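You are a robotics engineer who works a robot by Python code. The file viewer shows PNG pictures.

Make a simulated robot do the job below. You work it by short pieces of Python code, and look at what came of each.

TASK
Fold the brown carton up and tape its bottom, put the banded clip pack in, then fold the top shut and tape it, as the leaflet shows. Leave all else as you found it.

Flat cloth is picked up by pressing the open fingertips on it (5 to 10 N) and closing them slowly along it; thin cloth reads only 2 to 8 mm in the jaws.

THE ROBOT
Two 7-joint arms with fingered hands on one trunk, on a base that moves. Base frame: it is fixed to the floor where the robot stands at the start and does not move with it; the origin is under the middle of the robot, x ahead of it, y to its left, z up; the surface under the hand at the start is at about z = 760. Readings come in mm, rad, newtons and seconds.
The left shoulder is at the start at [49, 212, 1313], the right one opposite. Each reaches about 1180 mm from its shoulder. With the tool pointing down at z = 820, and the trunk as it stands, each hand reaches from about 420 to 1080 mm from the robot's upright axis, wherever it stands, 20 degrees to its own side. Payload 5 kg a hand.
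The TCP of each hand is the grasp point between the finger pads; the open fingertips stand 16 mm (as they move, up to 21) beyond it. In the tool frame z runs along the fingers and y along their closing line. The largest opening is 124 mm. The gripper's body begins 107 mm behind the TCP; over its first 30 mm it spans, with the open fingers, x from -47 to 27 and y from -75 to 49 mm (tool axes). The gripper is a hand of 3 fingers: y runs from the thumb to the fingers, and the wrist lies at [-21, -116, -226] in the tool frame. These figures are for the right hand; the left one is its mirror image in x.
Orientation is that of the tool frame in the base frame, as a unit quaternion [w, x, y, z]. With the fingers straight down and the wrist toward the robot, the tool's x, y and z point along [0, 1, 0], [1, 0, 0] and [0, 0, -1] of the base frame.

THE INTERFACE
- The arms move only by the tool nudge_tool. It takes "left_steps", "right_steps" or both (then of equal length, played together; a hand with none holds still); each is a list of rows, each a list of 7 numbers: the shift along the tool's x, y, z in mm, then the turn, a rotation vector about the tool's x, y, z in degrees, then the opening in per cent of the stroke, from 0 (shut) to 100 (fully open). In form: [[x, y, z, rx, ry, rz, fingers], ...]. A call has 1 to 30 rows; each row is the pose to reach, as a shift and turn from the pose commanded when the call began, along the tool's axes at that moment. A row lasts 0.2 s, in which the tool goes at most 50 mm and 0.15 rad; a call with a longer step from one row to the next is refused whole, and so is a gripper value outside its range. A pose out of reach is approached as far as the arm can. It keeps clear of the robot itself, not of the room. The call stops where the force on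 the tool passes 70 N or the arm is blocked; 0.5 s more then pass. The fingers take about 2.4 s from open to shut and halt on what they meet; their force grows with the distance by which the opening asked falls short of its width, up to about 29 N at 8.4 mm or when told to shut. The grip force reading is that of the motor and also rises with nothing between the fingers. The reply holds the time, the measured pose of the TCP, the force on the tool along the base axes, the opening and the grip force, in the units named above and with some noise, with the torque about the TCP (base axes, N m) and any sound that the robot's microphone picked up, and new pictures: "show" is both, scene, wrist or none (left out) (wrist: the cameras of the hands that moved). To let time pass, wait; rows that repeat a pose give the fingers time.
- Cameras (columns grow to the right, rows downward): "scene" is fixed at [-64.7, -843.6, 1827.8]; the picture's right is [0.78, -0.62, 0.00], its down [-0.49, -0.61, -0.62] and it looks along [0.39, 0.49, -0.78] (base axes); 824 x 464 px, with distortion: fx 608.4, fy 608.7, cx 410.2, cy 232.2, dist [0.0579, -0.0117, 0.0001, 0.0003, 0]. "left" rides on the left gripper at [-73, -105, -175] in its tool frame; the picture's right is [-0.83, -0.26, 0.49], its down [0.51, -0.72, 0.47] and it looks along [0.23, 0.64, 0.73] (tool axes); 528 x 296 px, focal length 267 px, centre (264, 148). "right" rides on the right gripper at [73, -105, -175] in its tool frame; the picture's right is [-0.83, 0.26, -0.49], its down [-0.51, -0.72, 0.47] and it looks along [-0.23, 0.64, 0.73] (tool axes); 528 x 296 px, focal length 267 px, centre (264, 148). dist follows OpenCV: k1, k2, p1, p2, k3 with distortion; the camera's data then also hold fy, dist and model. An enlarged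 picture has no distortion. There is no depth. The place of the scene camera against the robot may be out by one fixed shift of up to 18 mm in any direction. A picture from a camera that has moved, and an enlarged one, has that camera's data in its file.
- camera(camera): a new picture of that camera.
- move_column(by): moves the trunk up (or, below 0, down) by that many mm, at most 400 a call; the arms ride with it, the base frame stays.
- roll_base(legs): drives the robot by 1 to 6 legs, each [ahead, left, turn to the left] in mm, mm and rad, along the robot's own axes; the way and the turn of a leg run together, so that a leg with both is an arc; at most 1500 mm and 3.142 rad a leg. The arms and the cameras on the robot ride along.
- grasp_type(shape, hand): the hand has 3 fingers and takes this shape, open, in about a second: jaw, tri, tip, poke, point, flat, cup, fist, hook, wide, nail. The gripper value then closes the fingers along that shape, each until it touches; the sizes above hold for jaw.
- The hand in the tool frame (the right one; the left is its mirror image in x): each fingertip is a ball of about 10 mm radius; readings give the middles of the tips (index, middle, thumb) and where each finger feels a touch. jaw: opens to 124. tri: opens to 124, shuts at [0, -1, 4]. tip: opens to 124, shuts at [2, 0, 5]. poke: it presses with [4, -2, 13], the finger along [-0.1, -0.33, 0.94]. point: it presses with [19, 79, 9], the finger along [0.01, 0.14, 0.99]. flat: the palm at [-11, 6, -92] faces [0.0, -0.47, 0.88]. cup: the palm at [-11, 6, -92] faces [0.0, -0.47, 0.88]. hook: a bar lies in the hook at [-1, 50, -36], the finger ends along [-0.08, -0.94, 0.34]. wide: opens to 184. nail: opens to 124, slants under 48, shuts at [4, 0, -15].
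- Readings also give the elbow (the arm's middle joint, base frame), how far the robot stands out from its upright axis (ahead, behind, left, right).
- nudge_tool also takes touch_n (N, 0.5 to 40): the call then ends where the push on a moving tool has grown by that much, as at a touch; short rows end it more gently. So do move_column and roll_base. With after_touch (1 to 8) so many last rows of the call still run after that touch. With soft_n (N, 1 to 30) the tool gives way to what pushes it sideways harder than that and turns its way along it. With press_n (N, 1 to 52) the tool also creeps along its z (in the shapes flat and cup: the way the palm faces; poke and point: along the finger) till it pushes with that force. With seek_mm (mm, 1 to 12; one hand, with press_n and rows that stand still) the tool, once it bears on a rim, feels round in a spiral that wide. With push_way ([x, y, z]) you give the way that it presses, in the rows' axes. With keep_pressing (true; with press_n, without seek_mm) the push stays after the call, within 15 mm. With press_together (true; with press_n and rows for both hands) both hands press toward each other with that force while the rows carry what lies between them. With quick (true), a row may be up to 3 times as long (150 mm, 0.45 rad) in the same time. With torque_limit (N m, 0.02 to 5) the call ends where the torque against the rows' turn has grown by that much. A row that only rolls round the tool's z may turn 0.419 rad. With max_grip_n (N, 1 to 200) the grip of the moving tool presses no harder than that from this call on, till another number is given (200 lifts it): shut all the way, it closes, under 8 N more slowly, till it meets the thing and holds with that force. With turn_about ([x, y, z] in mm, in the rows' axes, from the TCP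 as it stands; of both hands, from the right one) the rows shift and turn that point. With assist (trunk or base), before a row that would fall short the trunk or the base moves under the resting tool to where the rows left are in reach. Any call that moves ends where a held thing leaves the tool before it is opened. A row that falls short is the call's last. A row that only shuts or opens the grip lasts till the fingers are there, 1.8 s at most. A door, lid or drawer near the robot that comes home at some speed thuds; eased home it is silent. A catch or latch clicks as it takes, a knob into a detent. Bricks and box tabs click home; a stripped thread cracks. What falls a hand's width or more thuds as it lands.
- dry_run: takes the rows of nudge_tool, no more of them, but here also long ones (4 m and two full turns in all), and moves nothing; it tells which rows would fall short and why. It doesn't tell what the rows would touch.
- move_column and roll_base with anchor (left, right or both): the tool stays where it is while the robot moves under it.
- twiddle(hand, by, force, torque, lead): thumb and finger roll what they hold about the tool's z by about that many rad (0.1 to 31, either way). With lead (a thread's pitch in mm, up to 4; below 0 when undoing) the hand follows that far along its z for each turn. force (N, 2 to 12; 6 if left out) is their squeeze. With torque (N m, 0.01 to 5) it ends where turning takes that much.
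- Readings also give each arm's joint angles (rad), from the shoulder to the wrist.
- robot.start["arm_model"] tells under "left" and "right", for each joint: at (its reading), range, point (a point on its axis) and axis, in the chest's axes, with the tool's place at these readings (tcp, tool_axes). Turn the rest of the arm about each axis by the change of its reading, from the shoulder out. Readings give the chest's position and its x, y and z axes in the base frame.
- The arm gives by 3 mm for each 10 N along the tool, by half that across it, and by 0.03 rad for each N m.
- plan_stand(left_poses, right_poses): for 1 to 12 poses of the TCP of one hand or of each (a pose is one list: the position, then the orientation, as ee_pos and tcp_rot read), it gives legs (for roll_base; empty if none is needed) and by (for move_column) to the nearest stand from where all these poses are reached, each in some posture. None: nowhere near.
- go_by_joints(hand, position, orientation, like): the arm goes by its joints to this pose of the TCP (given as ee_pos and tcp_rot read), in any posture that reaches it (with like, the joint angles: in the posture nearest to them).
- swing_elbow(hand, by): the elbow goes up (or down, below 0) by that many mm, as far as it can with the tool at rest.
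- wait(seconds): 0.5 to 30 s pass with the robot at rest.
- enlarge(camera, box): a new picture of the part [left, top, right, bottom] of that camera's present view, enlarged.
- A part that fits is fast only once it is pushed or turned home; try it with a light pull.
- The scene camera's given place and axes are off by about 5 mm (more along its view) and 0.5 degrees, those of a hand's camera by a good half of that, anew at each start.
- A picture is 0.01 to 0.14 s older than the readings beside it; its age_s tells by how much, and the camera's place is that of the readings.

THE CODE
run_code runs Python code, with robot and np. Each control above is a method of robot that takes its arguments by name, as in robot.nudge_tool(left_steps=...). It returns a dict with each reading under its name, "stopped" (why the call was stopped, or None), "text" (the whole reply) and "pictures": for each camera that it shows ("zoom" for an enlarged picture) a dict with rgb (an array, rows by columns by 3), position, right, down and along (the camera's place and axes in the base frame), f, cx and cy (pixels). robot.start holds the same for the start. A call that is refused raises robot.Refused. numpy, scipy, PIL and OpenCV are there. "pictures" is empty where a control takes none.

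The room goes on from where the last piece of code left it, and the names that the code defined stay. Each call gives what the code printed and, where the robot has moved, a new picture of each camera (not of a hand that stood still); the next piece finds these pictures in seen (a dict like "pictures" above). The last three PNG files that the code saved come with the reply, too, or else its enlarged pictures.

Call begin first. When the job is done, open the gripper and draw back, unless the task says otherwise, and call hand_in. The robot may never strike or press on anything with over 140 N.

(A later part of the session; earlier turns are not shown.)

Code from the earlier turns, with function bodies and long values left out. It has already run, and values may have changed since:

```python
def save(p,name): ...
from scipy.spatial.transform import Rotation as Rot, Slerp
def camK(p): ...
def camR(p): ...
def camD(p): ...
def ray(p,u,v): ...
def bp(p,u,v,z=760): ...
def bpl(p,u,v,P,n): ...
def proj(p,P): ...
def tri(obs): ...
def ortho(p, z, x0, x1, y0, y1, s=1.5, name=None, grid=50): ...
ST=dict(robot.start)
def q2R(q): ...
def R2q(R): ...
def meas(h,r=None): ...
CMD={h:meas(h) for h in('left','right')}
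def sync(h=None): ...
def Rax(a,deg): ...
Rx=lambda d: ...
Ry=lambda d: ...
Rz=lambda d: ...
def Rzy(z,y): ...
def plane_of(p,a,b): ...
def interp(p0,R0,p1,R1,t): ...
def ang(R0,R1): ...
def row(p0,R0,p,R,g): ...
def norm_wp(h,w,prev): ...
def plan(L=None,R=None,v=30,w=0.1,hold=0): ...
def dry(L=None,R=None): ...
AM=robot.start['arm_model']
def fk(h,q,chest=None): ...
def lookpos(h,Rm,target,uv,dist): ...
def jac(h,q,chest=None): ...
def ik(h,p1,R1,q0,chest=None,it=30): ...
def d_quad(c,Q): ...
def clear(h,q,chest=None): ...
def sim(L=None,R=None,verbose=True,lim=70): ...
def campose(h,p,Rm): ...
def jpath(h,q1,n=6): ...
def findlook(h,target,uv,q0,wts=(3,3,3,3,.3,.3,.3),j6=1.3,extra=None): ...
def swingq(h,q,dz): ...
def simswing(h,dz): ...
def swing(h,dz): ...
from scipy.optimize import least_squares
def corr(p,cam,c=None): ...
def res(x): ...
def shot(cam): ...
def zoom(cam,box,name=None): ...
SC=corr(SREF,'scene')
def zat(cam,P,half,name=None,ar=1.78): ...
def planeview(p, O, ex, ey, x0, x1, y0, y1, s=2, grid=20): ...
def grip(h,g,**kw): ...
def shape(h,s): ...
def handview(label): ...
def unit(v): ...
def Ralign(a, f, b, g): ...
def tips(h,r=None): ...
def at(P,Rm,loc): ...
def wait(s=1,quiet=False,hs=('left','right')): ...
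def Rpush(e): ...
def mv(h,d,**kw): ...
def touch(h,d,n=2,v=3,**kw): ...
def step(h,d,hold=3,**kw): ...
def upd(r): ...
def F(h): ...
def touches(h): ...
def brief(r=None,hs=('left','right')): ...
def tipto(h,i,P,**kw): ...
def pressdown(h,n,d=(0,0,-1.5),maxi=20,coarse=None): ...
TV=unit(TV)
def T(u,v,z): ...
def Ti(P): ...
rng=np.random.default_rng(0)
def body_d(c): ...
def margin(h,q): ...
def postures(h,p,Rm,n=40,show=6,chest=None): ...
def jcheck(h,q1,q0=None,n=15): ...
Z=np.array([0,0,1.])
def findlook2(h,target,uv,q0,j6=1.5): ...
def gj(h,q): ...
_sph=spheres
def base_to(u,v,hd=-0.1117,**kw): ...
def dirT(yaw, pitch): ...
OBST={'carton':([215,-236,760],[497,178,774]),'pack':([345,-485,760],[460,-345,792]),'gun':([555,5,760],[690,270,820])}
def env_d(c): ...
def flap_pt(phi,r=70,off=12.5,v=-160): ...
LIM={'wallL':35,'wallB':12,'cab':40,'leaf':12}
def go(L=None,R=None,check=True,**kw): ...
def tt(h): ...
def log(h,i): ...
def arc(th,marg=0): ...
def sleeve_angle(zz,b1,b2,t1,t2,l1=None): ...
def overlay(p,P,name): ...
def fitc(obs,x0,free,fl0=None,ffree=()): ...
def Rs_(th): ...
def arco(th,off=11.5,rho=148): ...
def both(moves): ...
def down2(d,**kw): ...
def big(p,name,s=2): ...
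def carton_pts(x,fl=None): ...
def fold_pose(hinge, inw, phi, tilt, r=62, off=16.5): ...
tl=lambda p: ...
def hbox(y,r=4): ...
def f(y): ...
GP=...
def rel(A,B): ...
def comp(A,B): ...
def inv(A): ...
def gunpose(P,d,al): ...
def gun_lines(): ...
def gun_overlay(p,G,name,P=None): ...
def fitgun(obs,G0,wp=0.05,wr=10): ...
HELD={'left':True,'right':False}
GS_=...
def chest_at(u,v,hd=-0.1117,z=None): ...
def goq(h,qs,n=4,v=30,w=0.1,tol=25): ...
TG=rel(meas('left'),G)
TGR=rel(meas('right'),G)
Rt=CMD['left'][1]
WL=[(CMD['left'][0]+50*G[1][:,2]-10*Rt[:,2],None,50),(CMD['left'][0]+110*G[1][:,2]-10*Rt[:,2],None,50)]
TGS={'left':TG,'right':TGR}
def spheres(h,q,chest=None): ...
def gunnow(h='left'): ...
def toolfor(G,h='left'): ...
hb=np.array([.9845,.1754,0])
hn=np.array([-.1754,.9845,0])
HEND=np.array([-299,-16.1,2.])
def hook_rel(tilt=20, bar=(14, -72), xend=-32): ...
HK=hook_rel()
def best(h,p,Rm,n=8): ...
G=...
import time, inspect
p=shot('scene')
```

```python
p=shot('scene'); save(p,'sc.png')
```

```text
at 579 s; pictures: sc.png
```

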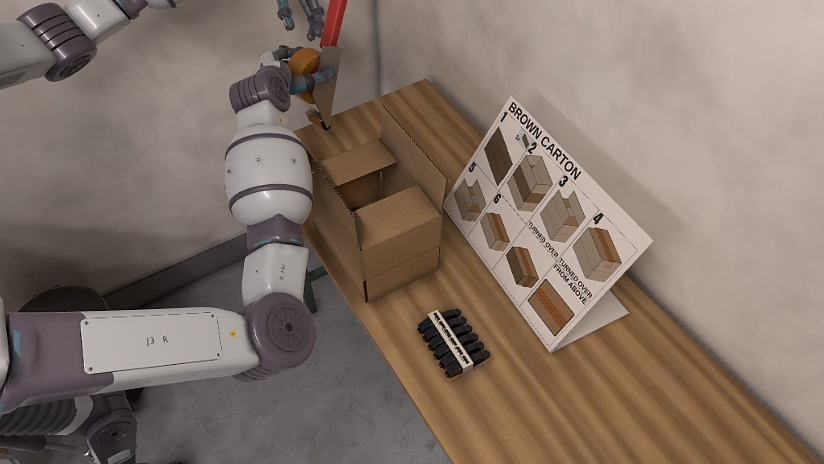

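```python
print(LIM, OBST, GS_)
z=zoom('scene',[430,90,670,360],'leaf.png')
```

```text
{'wallL': 35, 'wallB': 12, 'cab': 40, 'leaf': 12} {'carton': ([300, -258, 760], [487, -8, 1034]), 'pack': ([345, -485, 760], [460, -345, 792])} [('roller', [0, 0, 12], 18), ('roller', [0, 0, -12], 18), ('gplate', [-45, 30, 0], 30), ('roll', [-116, 42, 0], 60), ('gplate', [-185, 45, -25], 20), ('handle', [-240, -5, 2], 19), ('handle', [-288, -14, 2], 19)]
at 579 s; pictures: leaf.png
```

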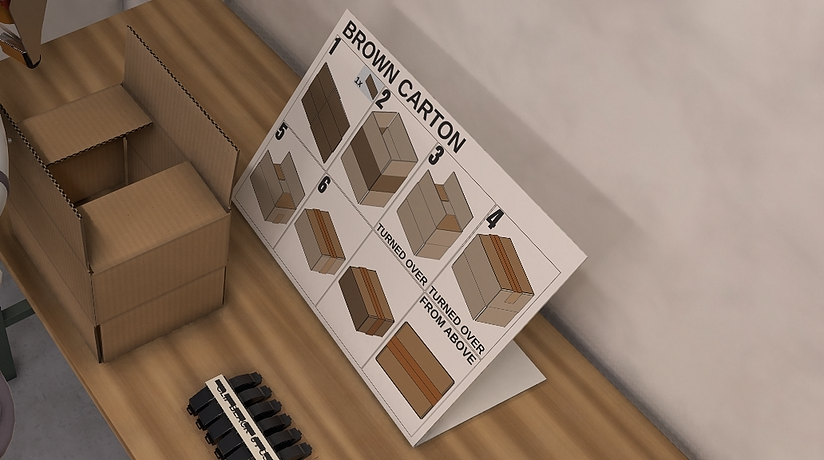

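```python
print(np.array(AM['left']['range']).round(2).tolist()); print(np.array(AM['right']['range']).round(2).tolist())
qR0=np.array(ST['right_joint angles']);qL0=np.array(ST['left_joint angles'])
G0=gunnow('right');print('gun',Ti(G0[0]).round(),[Ti(G0[1][:,i]).round(2) for i in range(3)])
PIN=np.array([-136,30,0.])
def armarm(qa,qb):
    sb=_sph('right',qb);return min((np.linalg.norm(c1-c2)-r1-r2,n1,n2) for n1,c1,r1 in _sph('left',qa) for n2,c2,r2 in sb if not(n1 in('palm','knuckle','wrist') and n2 in('palm','knuckle','wrist')))
def bodyc(h,q): return min(body_d(x)-r for nme,x,r in _sph(h,q) if nme!='upper')
res=[];t0=time.time()
while time.time()-t0<50:
    Rr=Rot.from_rotvec(rng.normal(size=3)*0.7).as_matrix()@G0[1]
    Pp=T(rng.uniform(50,420),rng.uniform(-600,200),rng.uniform(1000,1350))
    G=(Pp-Rr@PIN,Rr)
    pr,Rrr=toolfor(G,'right');qr,e=ik('right',pr,Rrr,qR0,it=30)
    if e>2 or margin('right',qr)<.2: continue
    pl,Rl=comp(G,HK);ql,e=ik('left',pl,Rl,qL0,it=30)
    if e>2 or margin('left',ql)<.2: continue
    aa=armarm(ql,qr);bd=min(bodyc('left',ql),bodyc('right',qr))
    env=min(x[0] for h,q in(('left',ql),('right',qr)) for k,x in clear(h,q).items())
    sc=min(margin('left',ql),margin('right',qr),.5)+min(aa[0],40)/80+min(bd,60)/120+min(env,60)/120-max(0,abs(ql[5])-1.3)-max(0,abs(qr[5])-1.3)-0.05*np.linalg.norm(qr-qR0)
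    res.append((sc,G,ql,qr,aa,bd,env,Pp))
res.sort(key=lambda r:-r[0]);print(len(res))
for sc,G,ql,qr,aa,bd,env,Pp in res[:10]:
    print(round(sc,2),'P',Ti(Pp).round(),'f',Ti(G[1][:,0]).round(2),'up',Ti(G[1][:,1]).round(2),'L',ql.round(2),'R',qr.round(2),round(aa[0]),aa[1:],round(bd),round(env))
```

```text
[[-1.15, 2.97], [-0.4, 2.57], [-2.57, 2.57], [0.03, 2.51], [-2.86, 2.86], [-2.01, 2.01], [-3.0, 3.0]]
[[-1.15, 2.97], [-0.4, 2.57], [-2.57, 2.57], [0.03, 2.51], [-2.86, 2.86], [-2.01, 2.01], [-3.0, 3.0]]
gun [430. 174. 871.] [array([-0.3 , -0.14, -0.94]), array([-0.92, -0.2 ,  0.32]), array([-0.23,  0.97, -0.07])]
103
1.32 P [ 263.   70. 1340.] f [-0.46  0.62 -0.64] up [-0.88 -0.43  0.22] L [ 1.17  0.13 -0.62  1.84 -1.55 -1.64  1.32] R [ 0.94 -0.01 -0.64  2.3   0.27 -0.88 -0.47] 47 ('fore', 'wrist') 106 63
0.84 P [ 257.   37. 1152.] f [-0.81  0.21  0.54] up [-0.16 -0.98  0.15] L [ 0.79  0.43 -0.82  1.7  -1.69 -1.57  0.56] R [ 0.68  0.32 -0.66  2.05  1.59 -0.21 -0.36] 116 ('fore', 'wrist') 102 -29
0.75 P [ 267. -268. 1130.] f [-0.35  0.89  0.3 ] up [-0.92 -0.38  0.05] L [ 1.18  0.04 -1.45  1.33 -1.67 -1.55  1.23] R [ 0.13  0.18 -0.13  2.3   0.75  0.1  -0.25] 61 ('fore', 'wrist') 7 39
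0.7 P [ 329.  157. 1198.] f [ 0.14 -0.98 -0.11] up [-0.46  0.03 -0.89] L [ 0.61  0.25  0.34  2.26  0.43 -0.93  2.79] R [ 1.36 -0.09 -1.6   1.56 -1.   -1.55 -1.46] -14 ('fore', 'wrist') 93 80
0.65 P [ 390.  129. 1207.] f [-0.75  0.6  -0.27] up [-0.52 -0.3   0.8 ] L [ 1.21  0.31 -0.76  1.59 -0.84 -1.81  1.25] R [ 1.1  -0.15 -0.59  1.85  0.37 -1.27 -0.19] 24 ('fore', 'fore') 157 26
0.48 P [ 256.  173. 1227.] f [-0.06  0.19 -0.98] up [-1.    0.02  0.06] L [ 0.91 -0.01 -0.21  2.19 -1.18 -1.48  1.67] R [ 0.92 -0.14 -1.04  2.11 -0.4  -1.09 -0.75] -45 ('fore', 'fore') 84 120
0.43 P [ 403.   79. 1329.] f [ 0.22 -0.88 -0.41] up [-0.46  0.28 -0.84] L [ 1.03  0.27  0.01  2.18  0.07 -1.18  2.73] R [ 1.44 -0.01 -1.35  1.65 -0.93 -1.43 -1.27] -50 ('fore', 'wrist') 190 65
0.41 P [ 287. -184. 1197.] f [-0.95  0.31  0.05] up [-0.31 -0.95 -0.02] L [ 0.98 -0.16 -0.59  1.18 -2.4  -1.59  1.02] R [ 1.44  1.01 -1.52  1.97  0.97  0.92  0.35] 85 ('fore', 'wrist') 117 -50
0.35 P [ 409.  200. 1043.] f [ 0.32 -0.92  0.23] up [-0.65 -0.39 -0.65] L [ 0.67 -0.06  0.54  1.95  0.32 -0.97  2.79] R [ 1.4  -0.03 -1.73  1.43 -0.65 -1.23 -1.57] -18 ('fore', 'wrist') 1 50
0.31 P [ 407.   83. 1310.] f [-0.36  0.29 -0.89] up [-0.9  -0.35  0.25] L [ 1.33 -0.1  -0.31  1.41 -1.51 -1.64  1.75] R [ 1.28  0.2  -0.77  1.95  0.59 -0.76 -0.74] -46 ('fore', 'cam') 229 54
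at 579 s; pictures: none, as the robot has not moved
```

```python
def tapepath(C,yaw,ztop,n=4,a0=95,a1=45,a2=35,down=65,ac=58):
    d=-dirT(yaw,0);C=T(C[0],C[1],ztop);E0=C-d*120;E1=C+d*120;P=[]
    P.append(gunpose(E0-d*12-Z*45,d,a0));P.append(gunpose(E0-d*12,d,a0-10));P.append(gunpose(E0+Z*12,d,70))
    for t in np.linspace(0,1,n)[1:]: P.append(gunpose(E0+(E1-E0)*t+Z*12,d,a1+(a2-a1)*t))
    P.append(gunpose(E1+d*12,d,a2));P.append(gunpose(E1+d*12-Z*down,d,a2));P.append(gunpose(E1+d*20-Z*down,d,ac))
    return P
def evalpath(P,q0,chest,h='left',relp=None):
    relp=HK if relp is None else relp
    q=np.array(q0);m=9;bd=1e9;env=1e9;Q=[];prev=None
    for G in P:
        p,Rm=comp(G,relp)
        if prev is None: q,e=ik(h,p,Rm,q,chest,it=60)
        else:
            for t in(.33,.67,1): q,e=ik(h,*interp(prev[0],prev[1],p,Rm,t),q,chest,it=20)
        prev=(p,Rm)
        if e>3: return None
        Q.append(q);m=min(m,margin(h,q));c=clear(h,q,chest);env=min(env,c['wallL'][0],c['wallB'][0],c['leaf'][0])
    return m,env,np.array(Q)
for bu,bv in((-332,-139),(-250,-250),(-250,-350),(-330,-300)):
  ch=chest_at(bu,bv)
  for yaw in(0,15,30,45):
    P=tapepath((420,-130),yaw,950);o=[]
    for q0 in([0.7,0.81,-0.56,1.5,-0.15,0.39,-0.7],[0.56,0.87,-0.49,1.81,-2.25,0.18,1.84],[0.8,0.6,-0.6,1.6,0,-.5,-.7]):
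        r=evalpath(P,q0,ch)
        if r: o.append(r)
    if o:
        r=max(o,key=lambda r:r[0]);print((bu,bv),yaw,'m',round(r[0],2),'env',round(r[1]),r[2][0].round(2),r[2][3].round(2),r[2][-2].round(2))
    else: print((bu,bv),yaw,None)
```

```text
(-332, -139) 0 None
(-332, -139) 15 m 0.14 env 145 [ 1.53  0.13 -0.44  0.49  1.99 -1.8  -0.02] [ 0.96  0.43 -0.52  1.94  1.55 -1.37 -0.05] [ 0.62  0.5  -0.68  2.31  1.19 -1.18 -0.01]
(-332, -139) 30 m 0.19 env 184 [ 1.29  0.27 -0.36  0.97  1.97 -1.5   0.2 ] [ 0.98  0.44 -0.63  2.01  1.29 -1.16  0.24] [ 0.75  0.39 -0.89  2.26  0.77 -1.07  0.4 ]
(-332, -139) 45 m 0.33 env 211 [ 1.11  0.35 -0.29  1.3   1.85 -1.23  0.38] [ 1.01  0.41 -0.73  2.04  0.95 -1.07  0.58] [ 0.84  0.24 -1.01  2.12  0.41 -1.08  0.74]
(-250, -250) 0 None
(-250, -250) 15 None
(-250, -250) 30 None
(-250, -250) 45 None
(-250, -350) 0 None
(-250, -350) 15 None
(-250, -350) 30 None
(-250, -350) 45 None
(-330, -300) 0 None
(-330, -300) 15 None
(-330, -300) 30 m 0.08 env 184 [ 1.36  0.45 -0.42  0.82  2.14 -1.66  0.1 ] [ 0.88  0.73 -0.47  2.04  1.61 -1.14  0.02] [ 0.6   0.73 -0.65  2.37  1.12 -0.95  0.19]
(-330, -300) 45 m 0.15 env 211 [ 1.16  0.57 -0.33  1.16  2.1  -1.35  0.24] [ 0.94  0.73 -0.59  2.1   1.29 -0.97  0.39] [ 0.75  0.57 -0.84  2.3   0.65 -0.98  0.63]
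at 579 s; pictures: none, as the robot has not moved
```

```python
def hscore(Pp,Rr,ql0,qr0):
    G=(Pp-Rr@PIN,Rr)
    pr,Rrr=toolfor(G,'right');qr,e=ik('right',pr,Rrr,qr0,it=25)
    if e>2: return None
    pl,Rl=comp(G,HK);ql,e=ik('left',pl,Rl,ql0,it=25)
    if e>2: return None
    aa=armarm(ql,qr);bd=min(bodyc('left',ql),bodyc('right',qr))
    env=min(x[0] for h,q in(('left',ql),('right',qr)) for k,x in clear(h,q).items())
    sc=min(margin('left',ql),margin('right',qr),.45)+min(aa[0],70)/80+min(bd,60)/120+min(env,70)/100-max(0,abs(ql[5])-1.4)-max(0,abs(qr[5])-1.4)-0.05*np.linalg.norm(qr-qR0)-0.0005*max(Pp[2]-1150,0)-0.2*(1-abs(Rr[2,0]))
    return (sc,G,ql,qr,aa,bd,env,Pp)
def show(r):
    sc,G,ql,qr,aa,bd,env,Pp=r
    print(round(sc,2),'P',Ti(Pp).round(),'f',Ti(G[1][:,0]).round(2),'up',Ti(G[1][:,1]).round(2),'L',ql.round(2),'R',qr.round(2),round(aa[0]),aa[1:],round(bd),round(env),'px',proj(SC,Pp).round())
OUT=[]
for r in (res[0],res[1],res[4]):
    b=hscore(r[7],r[1][1],r[2],r[3]);t0=time.time()
    while time.time()-t0<17:
        n=hscore(b[7]+rng.normal(size=3)*25,Rot.from_rotvec(rng.normal(size=3)*0.08).as_matrix()@b[1][1],b[2]+rng.normal(size=7)*.05,b[3]+rng.normal(size=7)*.05)
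        if n and n[0]>b[0]: b=n
    show(b);OUT.append(b)
```

```text
2.32 P [ 371.  -77. 1304.] f [ 0.03 -0.13  0.99] up [ 0.06 -0.99 -0.14] L [ 0.78  0.11 -0.56  2.05 -1.13 -1.35 -1.02] R [ 0.87  0.13 -0.2   2.01  1.09 -0.95  1.26] 86 ('wrist', 'fore') 62 76 px [[330.  10.]]
2.4 P [ 210.  127. 1108.] f [-0.48 -0.05  0.87] up [-0.22 -0.96 -0.18] L [ 0.56  0.91 -0.86  1.97 -1.5  -1.36  0.33] R [ 0.67  0.25 -1.04  1.99  1.73  0.43 -0.18] 130 ('fore', 'wrist') 62 79 px [[212.  78.]]
2.41 P [ 293.  182. 1148.] f [-0.29  0.15  0.95] up [ 0.16 -0.97  0.2 ] L [ 0.46  0.48 -0.39  2.   -1.19 -1.31 -0.11] R [ 0.87  0.06 -0.73  1.86  0.79 -0.64  0.99] 107 ('wrist', 'fore') 85 71 px [[238.  31.]]
at 579 s; pictures: none, as the robot has not moved
```

```python
HO=OUT[2];GH=HO[1];qLh=HO[2];qRh=HO[3]
pl,Rl=comp(GH,HK)
pre=(pl+Rl@np.array([-120,-8,-15.]),Rl)
qLp,e=ik('left',*pre,qLh);print('pre',Ti(pre[0]).round(),qLp.round(2),e,{k:(round(x[0]),x[1]) for k,x in clear('left',qLp).items()},bodyc('left',qLp))
print('tool axes',[Ti(Rl[:,i]).round(2) for i in range(3)],Ti(pl).round())
def pair(qa,qb):
    sb=spheres('right',qb);return min((round(np.linalg.norm(c1-c2)-r1-r2),n1,n2) for n1,c1,r1 in spheres('left',qa) for n2,c2,r2 in sb)
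def pathchk(A,B,n=15):
    best={}
    for t in np.linspace(0,1,n):
        qa=np.array(A[0])+(np.array(B[0])-A[0])*t;qb=np.array(A[1])+(np.array(B[1])-A[1])*t
        c={'L'+k:x for k,x in clear('left',qa).items()};c.update({'R'+k:x for k,x in clear('right',qb).items()});x=pair(qa,qb);c['pair']=(x[0],x[1:])
        c['Lbody']=(bodyc('left',qa),'');c['Rbody']=(bodyc('right',qb),'')
        for k,x in c.items():
            if k not in best or x[0]<best[k][0]: best[k]=(round(x[0]),x[1],round(t,2))
    print({k:x for k,x in best.items() if x[0]<90})
qLm=np.array([0.45,0.65,-0.1,1.95,1.39,-1.3,0.8]);qLm2=np.array([0.3,0.65,-0.1,1.95,-1.2,-1.3,-0.1])
for A,B in(((qL0,qR0),(qLm,qR0)),((qLm,qR0),(qLm2,qR0)),((qLm2,qR0),(qLm2,qRh)),((qLm2,qRh),(qLp,qRh))):
    pathchk(A,B);print('  ->',Ti(fk('left',B[0])[0]).round(),Ti(fk('left',B[0])[2][3]).round())
```

```text
pre [343. 264. 897.] [ 0.45  0.42 -0.46  1.74 -1.33 -1.29  0.15] 0.0067942045913745915 {'wallL': (270, 'elbow'), 'wallB': (406, 'knuckle'), 'table': (22, 'cam'), 'leaf': (350, 'knuckle'), 'cab': (296, 'upper'), 'carton': (68, 'wrist'), 'pack': (383, 'wrist')} 122.10456446560937
tool axes [array([-0.26, -0.02,  0.97]), array([ 0.96, -0.14,  0.25]), array([0.13, 0.99, 0.06])] [ 322.  275. 1016.]
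{'LwallL': (80, 'fore', np.float64(0.0)), 'Lcarton': (19, 'tip', np.float64(1.0)), 'Rcarton': (17, 'fore', np.float64(0.0)), 'pair': (-48, ('knuckle', 'roll'), np.float64(0.57))}
  -> [245.  30. 927.] [-203.  358.  937.]
{'Ltable': (27, 'tip', np.float64(0.36)), 'Lcarton': (19, 'tip', np.float64(0.0)), 'Rcarton': (17, 'fore', np.float64(0.0)), 'pair': (21, ('knuckle', 'gplate'), np.float64(0.21))}
  -> [ 251.  476. 1049.] [-260.  358.  930.]
{'Rcarton': (17, 'fore', np.float64(0.0)), 'pair': (-21, ('wrist', 'roller'), np.float64(0.5)), 'Rbody': (85, '', np.float64(1.0))}
  -> [ 251.  476. 1049.] [-260.  358.  930.]
{'Ltable': (22, 'cam', np.float64(1.0)), 'Lcarton': (68, 'wrist', np.float64(1.0)), 'Rcarton': (71, 'wrist', np.float64(0.0)), 'pair': (17, ('palm', 'handle'), np.float64(0.71)), 'Rbody': (85, '', np.float64(1.0))}
  -> [343. 264. 897.] [-200.  250.  876.]
at 579 s; pictures: none, as the robot has not moved
```

```python
for k,v in ST.items():
    if k not in('text',): print(k,v)
```

```text
stopped None
time 579.0
left_ee_pos [498.2, 240.8, 1035.5]
left_tcp_rot [0.086, 0.468, 0.743, -0.471]
left_contact_force [0.3, 0.2, 0.3]
left_wrist_torque [0.0, 0.03, 0.02]
left_width 60.2
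left_grip_force 0.0
left_shape jaw
left_fingertips [[-9.2, 40.1, 4.8], [15.3, 41.5, 5.3], [-0.6, -41.9, 4.0]]
left_joint angles [1.155, 0.787, -0.3, 1.166, 1.379, -1.607, 0.794]
left_elbow [41.5, 401.2, 1101.3]
right_ee_pos [460.0, 134.5, 1010.0]
right_tcp_rot [0.58, -0.072, 0.812, 0.01]
right_contact_force [-0.8, -0.2, -4.6]
right_wrist_torque [0.03, -0.01, 0.01]
right_width 43.5
right_grip_force 29.2
right_shape jaw
right_fingertips [[7.4, 29.1, 3.7], [-14.7, 28.7, 5.5], [-0.9, -38.8, 3.6]]
right_joint angles [1.183, 0.08, -1.103, 1.58, 0.342, -0.674, -0.953]
right_elbow [43.0, -367.7, 1007.4]
trunk travel left (down, up) [-500.0, 63.0]
robot x, y, heading [-345.8, -101.5, -0.11]
stands out [873.0, 260.0, 701.0, 298.0]
chest position [-314.2, -106.2, 1320.6]
chest axes [[0.9363, -0.108, -0.3343], [0.1146, 0.9934, 0.0], [0.3321, -0.0383, 0.9425]]
pictures {'scene': {'position': array([ -64.7, -843.6, 1827.8]), 'right': array([ 0.781, -0.624,  0.   ]), 'down': array([-0.488, -0.611, -0.624]), 'along': array([ 0.389,  0.487, -0.782]), 'f': 608.4, 'cx': 410.2, 'cy': 232.2, 'fy': 608.7, 'dist': array([ 0.058, -0.012,  0.   ,  0.   ,  0.   ]), 'model': 'radial', 'age_s': 0.103, 'rgb': array([[[  9,   3,   6],
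        [ 51,  42,  48],
        [ 81,  71,  78],
        ...,
        [202, 187, 179],
        [200, 184, 178],
        [201, 185, 179]],

       [[  9,   4,   8],
        [ 57,  49,  55],
        [ 80,  70,  78],
        ...,
        [203, 188, 179],
        [201, 186, 178],
        [201, 186, 178]],

       [[  9,   3,   8],
        [ 55,  47,  53],
        [ 79,  69,  77],
        ...,
        [203, 188, 179],
        [200, 186, 177],
        [199, 186, 177]],

       ...,

       [[ 69,  56,  46],
        [ 68,  55,  45],
        [ 67,  54,  43],
        ...,
        [ 86,  75,  67],
        [ 87,  77,  71],
        [ 85,  74,  70]],

       [[ 69,  57,  47],
        [ 68,  56,  45],
        [ 67,  55,  44],
        ...,
        [ 90,  75,  65],
        [ 92,  80,  73],
        [ 86,  76,  71]],

       [[ 70,  58,  48],
        [ 70,  58,  47],
        [ 69,  57,  46],
        ...,
        [ 88,  71,  57],
        [ 90,  77,  69],
        [ 87,  77,  72]]], shape=(464, 824, 3), dtype=uint8)}, 'right': {'position': array([ 322.7, -578.1, 1058.9]), 'right': array([ 0.262, -0.831,  0.491]), 'down': array([-0.722, -0.507, -0.471]), 'along': array([ 0.64 , -0.232, -0.733]), 'f': 266.9, 'cx': 264.0, 'cy': 148.0, 'age_s': 0.115, 'rgb': array([[[194, 189, 184],
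        [197, 191, 186],
        [196, 190, 185],
        ...,
        [216, 208, 205],
        [216, 208, 205],
        [217, 210, 207]],

       [[196, 191, 186],
        [198, 192, 187],
        [198, 192, 187],
        ...,
        [216, 208, 205],
        [218, 210, 207],
        [216, 208, 205]],

       [[199, 193, 189],
        [199, 192, 188],
        [201, 194, 190],
        ...,
        [215, 209, 205],
        [214, 207, 204],
        [215, 208, 205]],

       ...,

       [[ 74,  59,  45],
        [ 71,  56,  41],
        [ 72,  57,  42],
        ...,
        [ 52,  41,  41],
        [ 52,  42,  41],
        [ 51,  41,  40]],

       [[ 52,  38,  26],
        [ 71,  57,  44],
        [ 76,  61,  47],
        ...,
        [ 52,  41,  40],
        [ 53,  43,  41],
        [ 51,  41,  39]],

       [[ 83,  68,  57],
        [ 74,  59,  47],
        [ 72,  57,  44],
        ...,
        [ 53,  42,  41],
        [ 50,  40,  38],
        [ 50,  40,  38]]], shape=(296, 528, 3), dtype=uint8)}, 'left': {'position': array([ 582.6, -171.9, 1109. ]), 'right': array([-0.263, -0.829, -0.493]), 'down': array([-0.721,  0.508, -0.471]), 'along': array([ 0.641,  0.232, -0.732]), 'f': 266.9, 'cx': 264.0, 'cy': 148.0, 'age_s': 0.108, 'rgb': array([[[135, 119, 112],
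        [136, 120, 113],
        [136, 120, 114],
        ...,
        [151, 144, 145],
        [151, 144, 145],
        [149, 143, 143]],

       [[135, 119, 113],
        [136, 119, 113],
        [136, 120, 114],
        ...,
        [149, 142, 142],
        [150, 143, 144],
        [150, 144, 144]],

       [[136, 119, 114],
        [136, 119, 114],
        [135, 118, 113],
        ...,
        [150, 143, 144],
        [150, 143, 144],
        [151, 144, 145]],

       ...,

       [[ 38,  34,  34],
        [ 39,  34,  35],
        [ 38,  34,  34],
        ...,
        [103,  85,  71],
        [106,  87,  74],
        [110,  91,  78]],

       [[ 40,  34,  35],
        [ 40,  35,  35],
        [ 39,  34,  34],
        ...,
        [118,  99,  85],
        [119, 100,  85],
        [122, 103,  89]],

       [[ 39,  33,  34],
        [ 39,  33,  33],
        [ 40,  35,  35],
        ...,
        [123, 103,  88],
        [124, 105,  88],
        [124, 106,  88]]], shape=(296, 528, 3), dtype=uint8)}}
arm_model {'left': {'at': [1.45822, 0.36809, -1.37759, 1.83836, 0.53215, -1.57149, 1.36188], 'range': [[-1.15192, 2.96706], [-0.40143, 2.56563], [-2.56563, 2.56563], [0.03491, 2.51327], [-2.86234, 2.86234], [-2.00713, 2.00713], [-3.00197, 3.00197]], 'point': [[20.0, 127.9, 0.0], [20.0, 211.7, 0.0], [153.0, 263.4, -15.0], [476.9, 351.0, -44.7], [528.7, 216.6, -22.4], [562.9, -77.2, 29.7], [608.8, -77.2, -0.6]], 'axis': [[0.0, -1.0, 0.0], [0.1123, 0.0, 0.9937], [-0.9271, -0.3599, 0.1048], [-0.0415, -0.1791, -0.9829], [-0.1141, 0.9782, -0.1734], [-0.5395, -0.2076, -0.816], [-0.8342, -0.0002, 0.5515]], 'slides': [False, False, False, False, False, False, False], 'tcp': [747.4, -98.5, -144.1], 'tool_axes': [[-0.0003, 1.0, 0.0], [0.9425, 0.0003, 0.3343], [0.3343, 0.0001, -0.9425]]},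 'right': {'at': [-0.24662, 0.77144, 0.76009, 1.97205, 1.09275, -1.16972, -0.19949], 'range': [[-1.15192, 2.96706], [-0.40143, 2.56563], [-2.56563, 2.56563], [0.03491, 2.51327], [-2.86234, 2.86234], [-2.00713, 2.00713], [-3.00197, 3.00197]], 'point': [[20.0, -128.0, 0.0], [20.0, -211.7, 0.0], [-5.1, -311.8, -99.8], [-34.3, -563.0, -322.2], [87.8, -618.7, -265.2], [335.0, -673.5, -103.9], [380.9, -673.5, -134.2]], 'axis': [[0.0, -1.0, 0.0], [-0.9697, 0.0, 0.2442], [-0.175, -0.6971, -0.6952], [-0.5447, -0.5196, 0.6582], [0.8234, -0.1824, 0.5374], [-0.1092, -0.9802, -0.1654], [0.8342, 0.0001, -0.5515]], 'slides': [False, False, False, False, False, False, False], 'tcp': [519.5, -652.2, -277.7], 'tool_axes': [[-0.0001, 1.0, 0.0], [0.9425, 0.0001, 0.3343], [0.3343, 0.0, -0.9425]]}}
left joints allow a turn about the tool's z of [1.571, -1.222]
right joints allow a turn about the tool's z of [1.047, -3.316]
the left forearm leant on something, up to 43 N 
stops so far 1
stopped in row 8 (left hand) the arm was blocked (forearm on something outside); the commanded pose is now the measured one
the left forearm leant on something, up to 8 N 
stopped in row 5 (left hand) the force on the tool changed by as much as was asked; the commanded pose now lies on the row's line, as far along as the tool got
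stopped in row 8 (right hand) the force on the tool changed by as much as was asked; the commanded pose now lies on the row's line, as far along as the tool got
stopped in row 4 (left hand) the force on the tool changed by as much as was asked; the commanded pose now lies on the row's line, as far along as the tool got
left_mean force [-0.37, -0.03, 0.49]
right_mean force [0.09, 0.17, -4.1]
right_touch [[9.4, 23.9, 1.4], [-15.7, 23.1, 5.1], [-2.0, -31.7, 2.7]]
at 579 s; pictures: none, as the robot has not moved
```

```python
d=T(-170,0,70)-T(0,0,0)
sim(L=(CMD['left'][0]+d,),R=(CMD['right'][0]+d,))
go(L=(CMD['left'][0]+d,),R=(CMD['right'][0]+d,),v=20)
base_to(-332,-230);base_to(-540,-330);base_to(-540,-400)
brief();print(Ti(gunnow('right')[0]).round())
```

```text
left rows 8 err 0.0 q [ 0.73  1.05  0.    1.71  1.61 -1.61  1.04] elbow [-102.  500. 1107.] {'wallL': (28, 'fore', 7)}
right rows 8 err 0.0 q [ 1.07  0.06 -1.12  2.01  0.14 -1.06 -0.83] elbow [   8. -355.  966.] {'carton': (33, 'fore', 0)}
arm-arm (48, 'tip', 'roll', 0)
Traceback (most recent call last):
  File "code147", line 3, in <module>
    go(L=(CMD['left'][0]+d,),R=(CMD['right'][0]+d,),v=20)
    ~~^^^^^^^^^^^^^^^^^^^^^^^^^^^^^^^^^^^^^^^^^^^^^^^^^^^
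  File "code71", line 13, in go
    if k in LIM and x[0]<LIM[k]: raise Exception(f'{h} too near {k} {x} row {i}')
                                 ^^^^^^^^^^^^^^^^^^^^^^^^^^^^^^^^^^^^^^^^^^^^^^^^
Exception: left too near wallL (np.float64(34.98588439894081), 'fore') row 5
at 579 s; pictures: none, as the robot has not moved
```

```python
r=upd(robot.move_column(by=55));sync();print(r['stopped'],r['chest position'])
base_to(-332,-220)
d=T(-150,0,20)-T(0,0,0)
sim(L=(CMD['left'][0]+d,),R=(CMD['right'][0]+d,))
go(L=(CMD['left'][0]+d,),R=(CMD['right'][0]+d,),v=20)
base_to(-540,-300);base_to(-540,-400)
brief();print(Ti(gunnow('right')[0]).round())
```

```text
None [-351.4, -101.4, 1375.5]
base [-330. -223.    0.] [-352.3, -184.6, -0.112] None [-361.2, -182.7, 1374.6]
left rows 7 err 0.0 q [ 0.65  0.81  0.05  1.54  1.36 -1.75  0.92] elbow [ -92.  348. 1098.] {}
right rows 7 err 0.0 q [ 0.95  0.13 -1.2   1.86  0.15 -0.87 -0.74] elbow [ -18. -462. 1048.] {'carton': (26, 'cam', 0)}
arm-arm (50, 'tip', 'roll', 0)
left p [ 338.3  178.  1109. ] z [-0.31 -0.78 -0.54] y [ 0.78  0.12 -0.62] F [ 0.  -1.  -0.6] T [0.03, 0.01, 0.01] w 60.1 g 0.0 err [-0.9 -0.6 -0.5] touch None
right p [ 300.3   69.6 1084.1] z [ 0.94  0.1  -0.33] y [-0.13  0.99 -0.07] F [ 0.2 -0.3 -3.8] T [0.04, -0.04, -0.03] w 43.5 g 29.2 err [ 0.6 -2.5 -1.2] touch [[295.3, 92.3, 1073.4], [306.6, 94.3, 1095.2], [307.2, 38.5, 1085.8]]
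base [-541. -300.    0.] [-571.3, -237.6, -0.109] None [-580.2, -235.1, 1375.4]
base [-536. -399.    0.] [-577.5, -336.8, -0.105] None [-592.1, -336.3, 1375.9]
left p [ 107.8   27.8 1107. ] z [-0.31 -0.78 -0.54] y [ 0.78  0.12 -0.62] F [ 0.4  0.8 -0.3] T [-0.03, 0.01, -0.03] w 60.1 g 0.1 err [0. 0. 0.] touch None
right p [  70.   -81.6 1084.4] z [ 0.94  0.1  -0.33] y [-0.14  0.99 -0.07] F [-0.1 -0.2 -4.1] T [0.04, -0.03, 0.01] w 42.8 g 29.4 err [0. 0. 0.] touch [[64.6, -57.3, 1073.7], [77.6, -57.4, 1094.8], [76.5, -113.1, 1085.1]]
[ 66. -86. 945.]
at 590 s; pictures: scene, right, left
```

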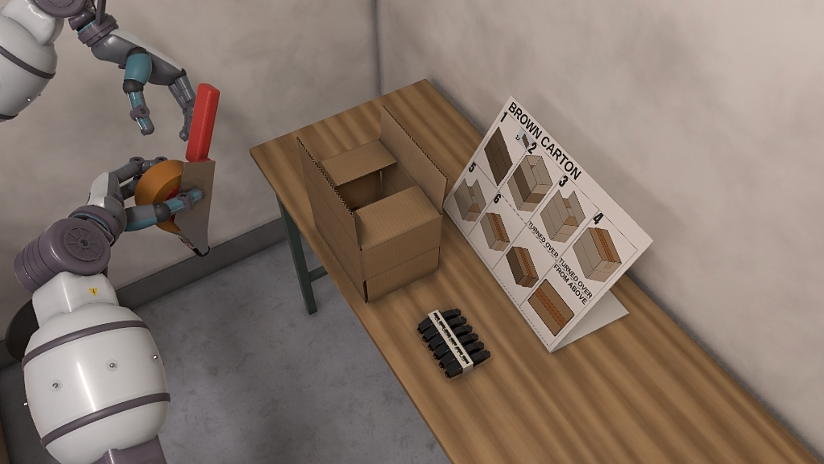

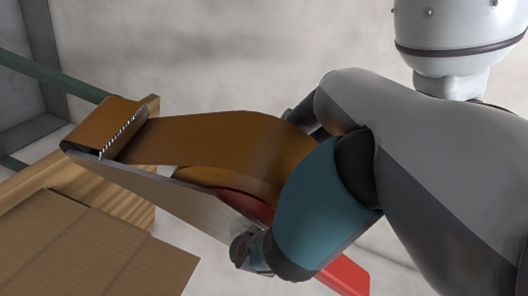

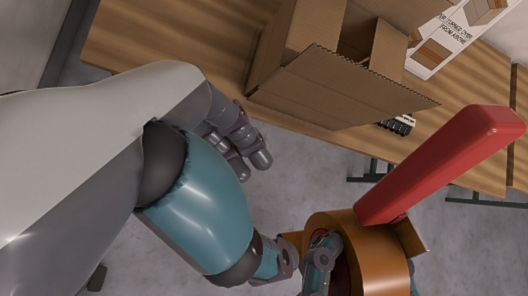

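```python
qL0=np.array(ST['left_joint angles']);qR0=np.array(ST['right_joint angles']);print(qL0,qR0)
qa=np.array([0.6,1.0,0.2,1.45,1.36,-1.5,0.8]);qb=np.array([0.35,0.8,-0.1,1.6,-1.2,-1.3,0.15]);qc=np.array([0.25,0.55,-0.35,1.6,-1.33,-1.29,0.15])
for A,B in(((qL0,qR0),(qa,qR0)),((qa,qR0),(qb,qR0)),((qb,qR0),(qb,qRh)),((qb,qRh),(qc,qRh)),((qc,qRh),(qLp,qRh))):
    pathchk(A,B);print('  ->',Ti(fk('left',B[0])[0]).round(),Ti(fk('left',B[0])[2][3]).round())
```

```text
[ 0.646  0.801  0.052  1.541  1.353 -1.749  0.916] [ 0.956  0.134 -1.203  1.861  0.159 -0.864 -0.74 ]
{'pair': (51, ('tip', 'roll'), np.float64(0.0))}
  -> [ 119.  215. 1197.] [-393.  219. 1160.]
{}
  -> [  45.  377. 1176.] [-433.  153. 1050.]
{'pair': (47, ('wrist', 'roller'), np.float64(0.43))}
  -> [  45.  377. 1176.] [-433.  153. 1050.]
{'Lcab': (81, 'elbow', np.float64(1.0))}
  -> [ 72. 162. 954.] [-459.   51.  964.]
{'Lcab': (81, 'elbow', np.float64(0.0)), 'pair': (52, ('knuckle', 'handle'), np.float64(1.0))}
  -> [ 157.   10. 1081.] [-372.   -8.  958.]
at 590 s; pictures: none, as the robot has not moved
```

```python
print(ST['chest axes'])
goq('left',[qa,qb],n=4,v=35,w=0.13)
goq('right',[qRh],n=3,v=25,w=0.08)
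shape('left','hook');wait(0.5,quiet=True);brief();print(ST['left_fingertips'],ST['left_width'])
```

```text
[[0.983, -0.1048, -0.1511], [0.1059, 0.9944, -0.0005], [0.1503, -0.0155, 0.9885]]
left q [0.351, 0.806, -0.108, 1.595, -1.192, -1.3, 0.154] elbow [-431.  153. 1051.] tcp [  47.7  378.6 1173.7]
right q [0.894, 0.086, -0.761, 1.868, 0.78, -0.614, 1.035] elbow [-185. -628. 1037.] tcp [  60.9  -75.6 1316.8]
left p [  89.7  370.8 1173.9] z [-0.22  0.94  0.26] y [0.91 0.1  0.39] F [ 0.47  0.02 -0.11] T [-0.02, 0.01, -0.02] w 40.4 g 0.1 err [1.4 1.4 0.4] touch None
right p [  52.   -81.6 1316.4] z [-0.02  0.97 -0.22] y [0.9  0.12 0.43] F [ 0.15  0.05 -4.3 ] T [-0.01, -0.02, 0.0] w 43.3 g 29.5 err [-0.5 -0.8  0.1] touch [[68.4, -75.3, 1334.0], [78.6, -76.7, 1312.2], [22.8, -82.4, 1301.8]]
[[-11.7, 42.3, -19.6], [15.0, 45.3, -11.4], [-62.5, 59.1, -50.4]] 40.4
at 620 s; pictures: scene, right, left
```

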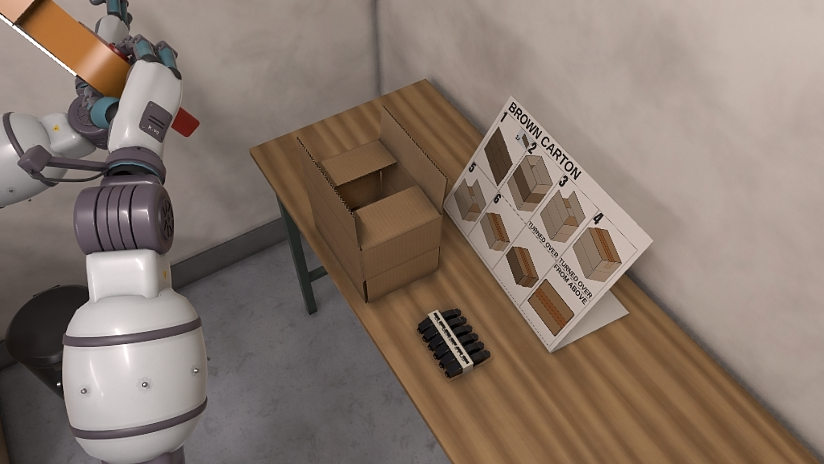

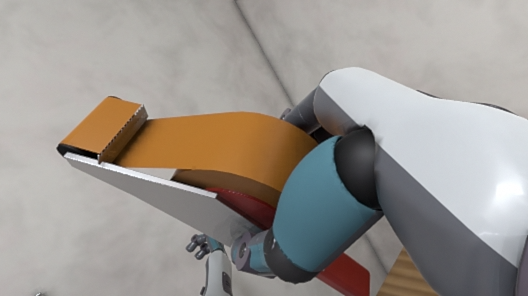

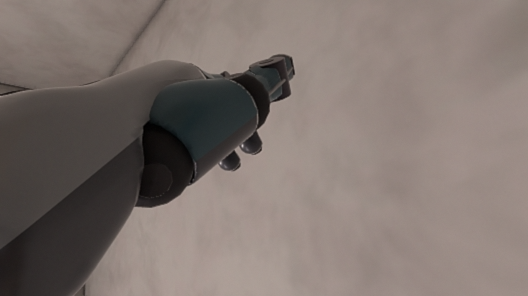

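```python
goq('left',[qc],n=2,v=35,w=0.13)
GH=gunnow('right');pl,Rl=comp(GH,HK)
pre=(pl+Rl@np.array([-125,-8,-15.]),Rl)
sim(L=pre);go(L=pre,v=20,hold=2)
print('rel',rel(meas('left'),gunnow('right')))
for k in('hend','hfront','prear'): G=rel(meas('left'),gunnow('right'));print(k,(G[0]+G[1]@np.array(GP[k])).round(1))
pl_=shot('left');gun_overlay(pl_,gunnow('right'),'a.png');pr_=shot('right');gun_overlay(pr_,gunnow('right'),'b.png')
```

```text
left q [0.253, 0.56, -0.368, 1.599, -1.323, -1.306, 0.159] elbow [-457.   53.  966.] tcp [ 72.3 159.3 954.4]
left rows 9 err 0.0 q [ 0.44  0.41 -0.45  1.73 -1.34 -1.28  0.15] elbow [-371.   29.  956.] {'carton': (56, 'tip', 8)}
left p [ 158.9  -10.  1077.5] z [0.21 0.97 0.08] y [ 0.88 -0.22  0.42] F [-0.21  0.02 -0.01] T [0.0, 0.0, -0.03] w 40.4 g 0.1 err [ 0.3 -1.1  1.1] touch None
rel (array([389.159,   4.698, -21.904]), array([[ 0.984,  0.178,  0.004],
       [-0.064,  0.333,  0.941],
       [ 0.166, -0.926,  0.339]]))
hend [ 92.1  20.4 -55.9]
hfront [223.1  19.8 -55.8]
prear [ 200.4    3.9 -102.1]
at 627 s; pictures: scene, left, a.png, b.png
```

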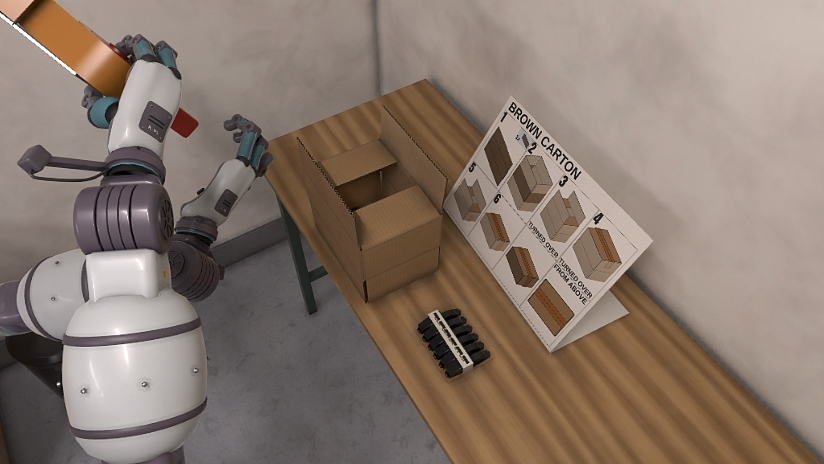

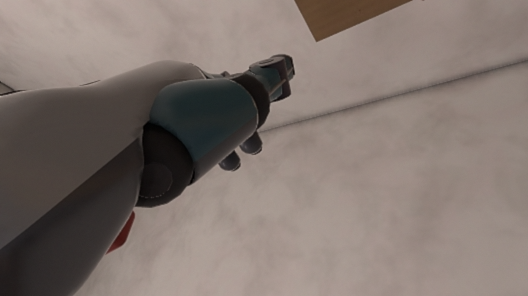

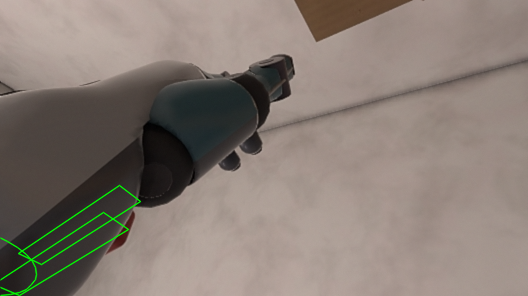

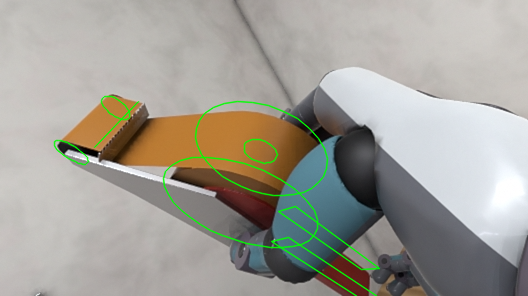

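```python
G=gunnow('right');He=G[0]+G[1]@np.array(GP['hend'])
zs=zat('scene',He,45);gun_overlay(zs,G,'a.png')
zl=zat('left',He,50);gun_overlay(zl,G,'b.png')
zr=zoom('right',[240,190,428,296]);gun_overlay(zr,G,'c.png')
print(zs['rgb'].shape,zl['rgb'].shape,zr['rgb'].shape)
```

```text
(460, 824, 3) (296, 528, 3) (296, 528, 3)
at 627 s; pictures: a.png, b.png, c.png
```

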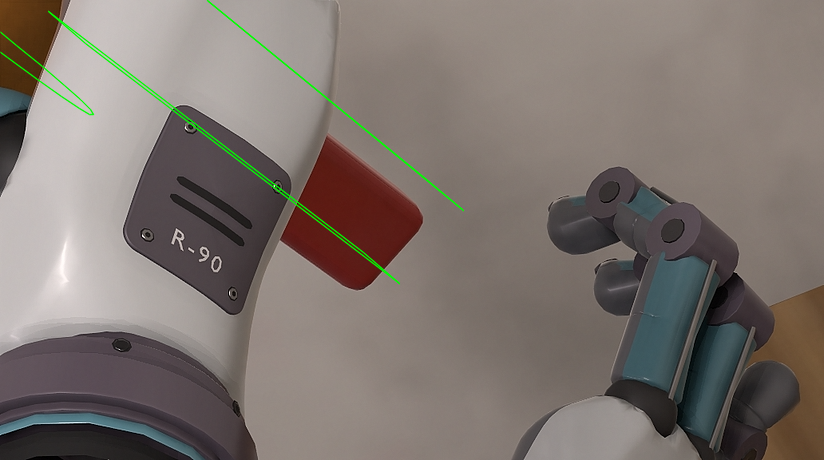

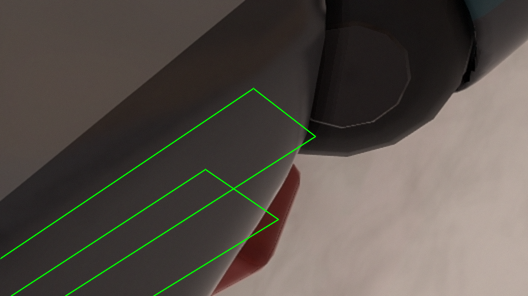

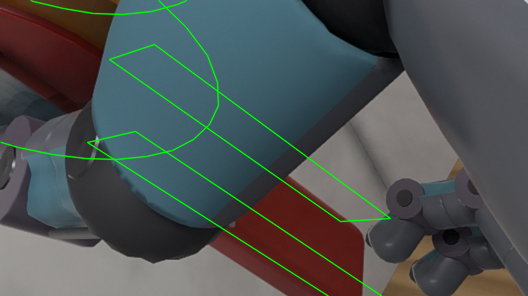

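```python
zr2=zoom('right',[40,85,200,175],'a.png');gun_overlay(zr2,G,'b.png')
for k in('teeth','teethb','rol','rolb'): print(k,proj(zr2,G[0]+G[1]@np.array(GP[k])).round())
```

```text
teeth [[322.  52.]]
teethb [[177. 207.]]
rol [[249.  75.]]
rolb [[103. 222.]]
at 627 s; pictures: a.png, b.png
```

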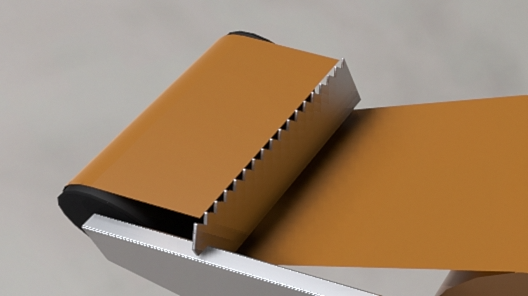

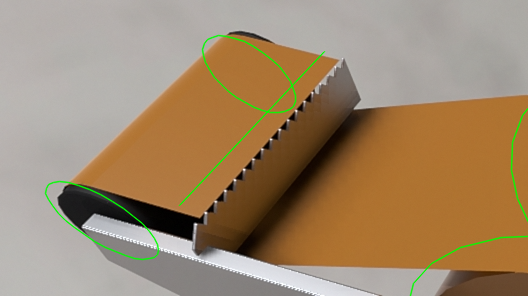

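```python
def fitgun2(obs,G0,anchor=(-136,30,0),wa=0.3,wr=10):
    def G(y): return (G0[0]+y[:3],Rot.from_rotvec(y[3:]).as_matrix()@G0[1])
    a=np.array(anchor,float)
    def f(y):
        g=G(y);r=[]
        for p,k,u,v in obs: o,d=ray(p,u,v);r+=list(np.cross(d,g[0]+g[1]@np.array(GP[k] if isinstance(k,str) else k,float)-o))
        r+=list(wa*(g[0]+g[1]@a-G0[0]-G0[1]@a));return r+list(y[3:]*wr)
    s=least_squares(f,np.zeros(6));g=G(s.x);print('anchor shift(gun axes)',(G0[1].T@(g[0]+g[1]@a-G0[0]-G0[1]@a)).round(1),'rot(gun axes)',np.degrees(G0[1].T@s.x[3:]).round(1),'res',np.linalg.norm(s.fun[:-6].reshape(-1,3),axis=1).round(1));return g
G2=fitgun2([(zr2,'teeth',343,60),(zr2,'teethb',197,222),(zr2,'rolb',112,224),(zs,'hend',390,252)],G)
gun_overlay(zs,G2,'a.png');gun_overlay(zl,G2,'b.png');gun_overlay(zr,G2,'c.png')
for k in('hend','hfront','prear'): Gr=rel(meas('left'),G2);print(k,(Gr[0]+Gr[1]@np.array(GP[k])).round(1))
```

```text
anchor shift(gun axes) [-4.9 -1.6 -4.9] rot(gun axes) [-0.1 -1.6  2.1] res [0.4 1.3 0.4 0.3]
hend [ 87.6   9.2 -52.5]
hfront [218.6  13.6 -55.8]
prear [ 195.3   -3.4 -101.4]
at 627 s; pictures: a.png, b.png, c.png
```

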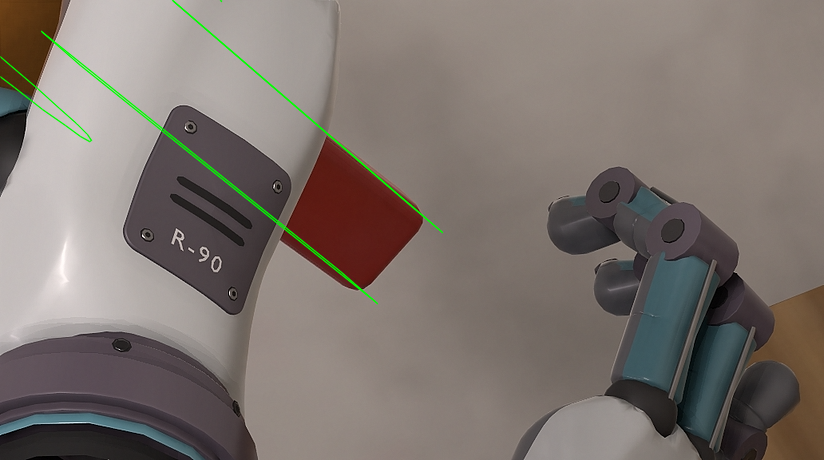

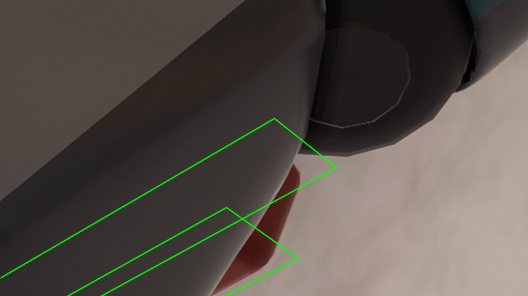

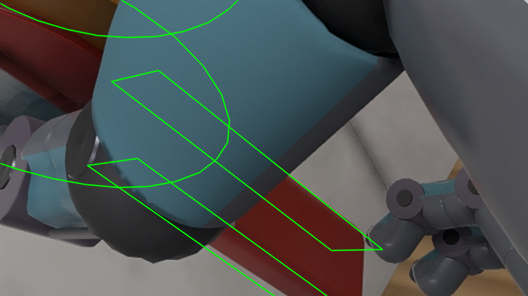

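```python
TGS['right']=rel(meas('right'),G2)
GH=gunnow('right');pl,Rl=comp(GH,HK)
go(L=(pl+Rl@np.array([-95,-8,-15.]),Rl),v=15,quiet=True)
r=go(L=(pl+Rl@np.array([-40,-8,-15.]),Rl),v=5,touch_n=3,hold=2);brief()
G=gunnow('right');He=G[0]+G[1]@np.array(GP['hend'])
zs=zat('scene',He,50,'a.png');zr=zoom('right',[240,190,428,296],'b.png')
```

```text
left p [ 114.9   -1.2 1148. ] z [0.21 0.97 0.11] y [ 0.89 -0.23  0.39] F [-0.1   0.03 -0.07] T [0.01, 0.0, -0.01] w 40.4 g 0.0 err [ 0.8 -0.5  1.3] touch None
left p [ 114.9   -1.2 1148. ] z [0.21 0.97 0.11] y [ 0.89 -0.23  0.39] F [-0.1   0.03 -0.07] T [0.01, 0.0, -0.01] w 40.4 g 0.0 err [ 0.8 -0.5  1.3] touch None
right p [  52.   -81.5 1316.4] z [-0.02  0.97 -0.22] y [0.9  0.12 0.43] F [ 0.21  0.04 -4.27] T [-0.01, -0.04, 0.03] w 43.4 g 29.1 err [-0.5 -0.7  0.1] touch [[69.2, -74.7, 1333.5], [77.9, -76.8, 1312.0], [23.0, -82.0, 1302.1]]
at 631 s; pictures: scene, left, a.png, b.png
```

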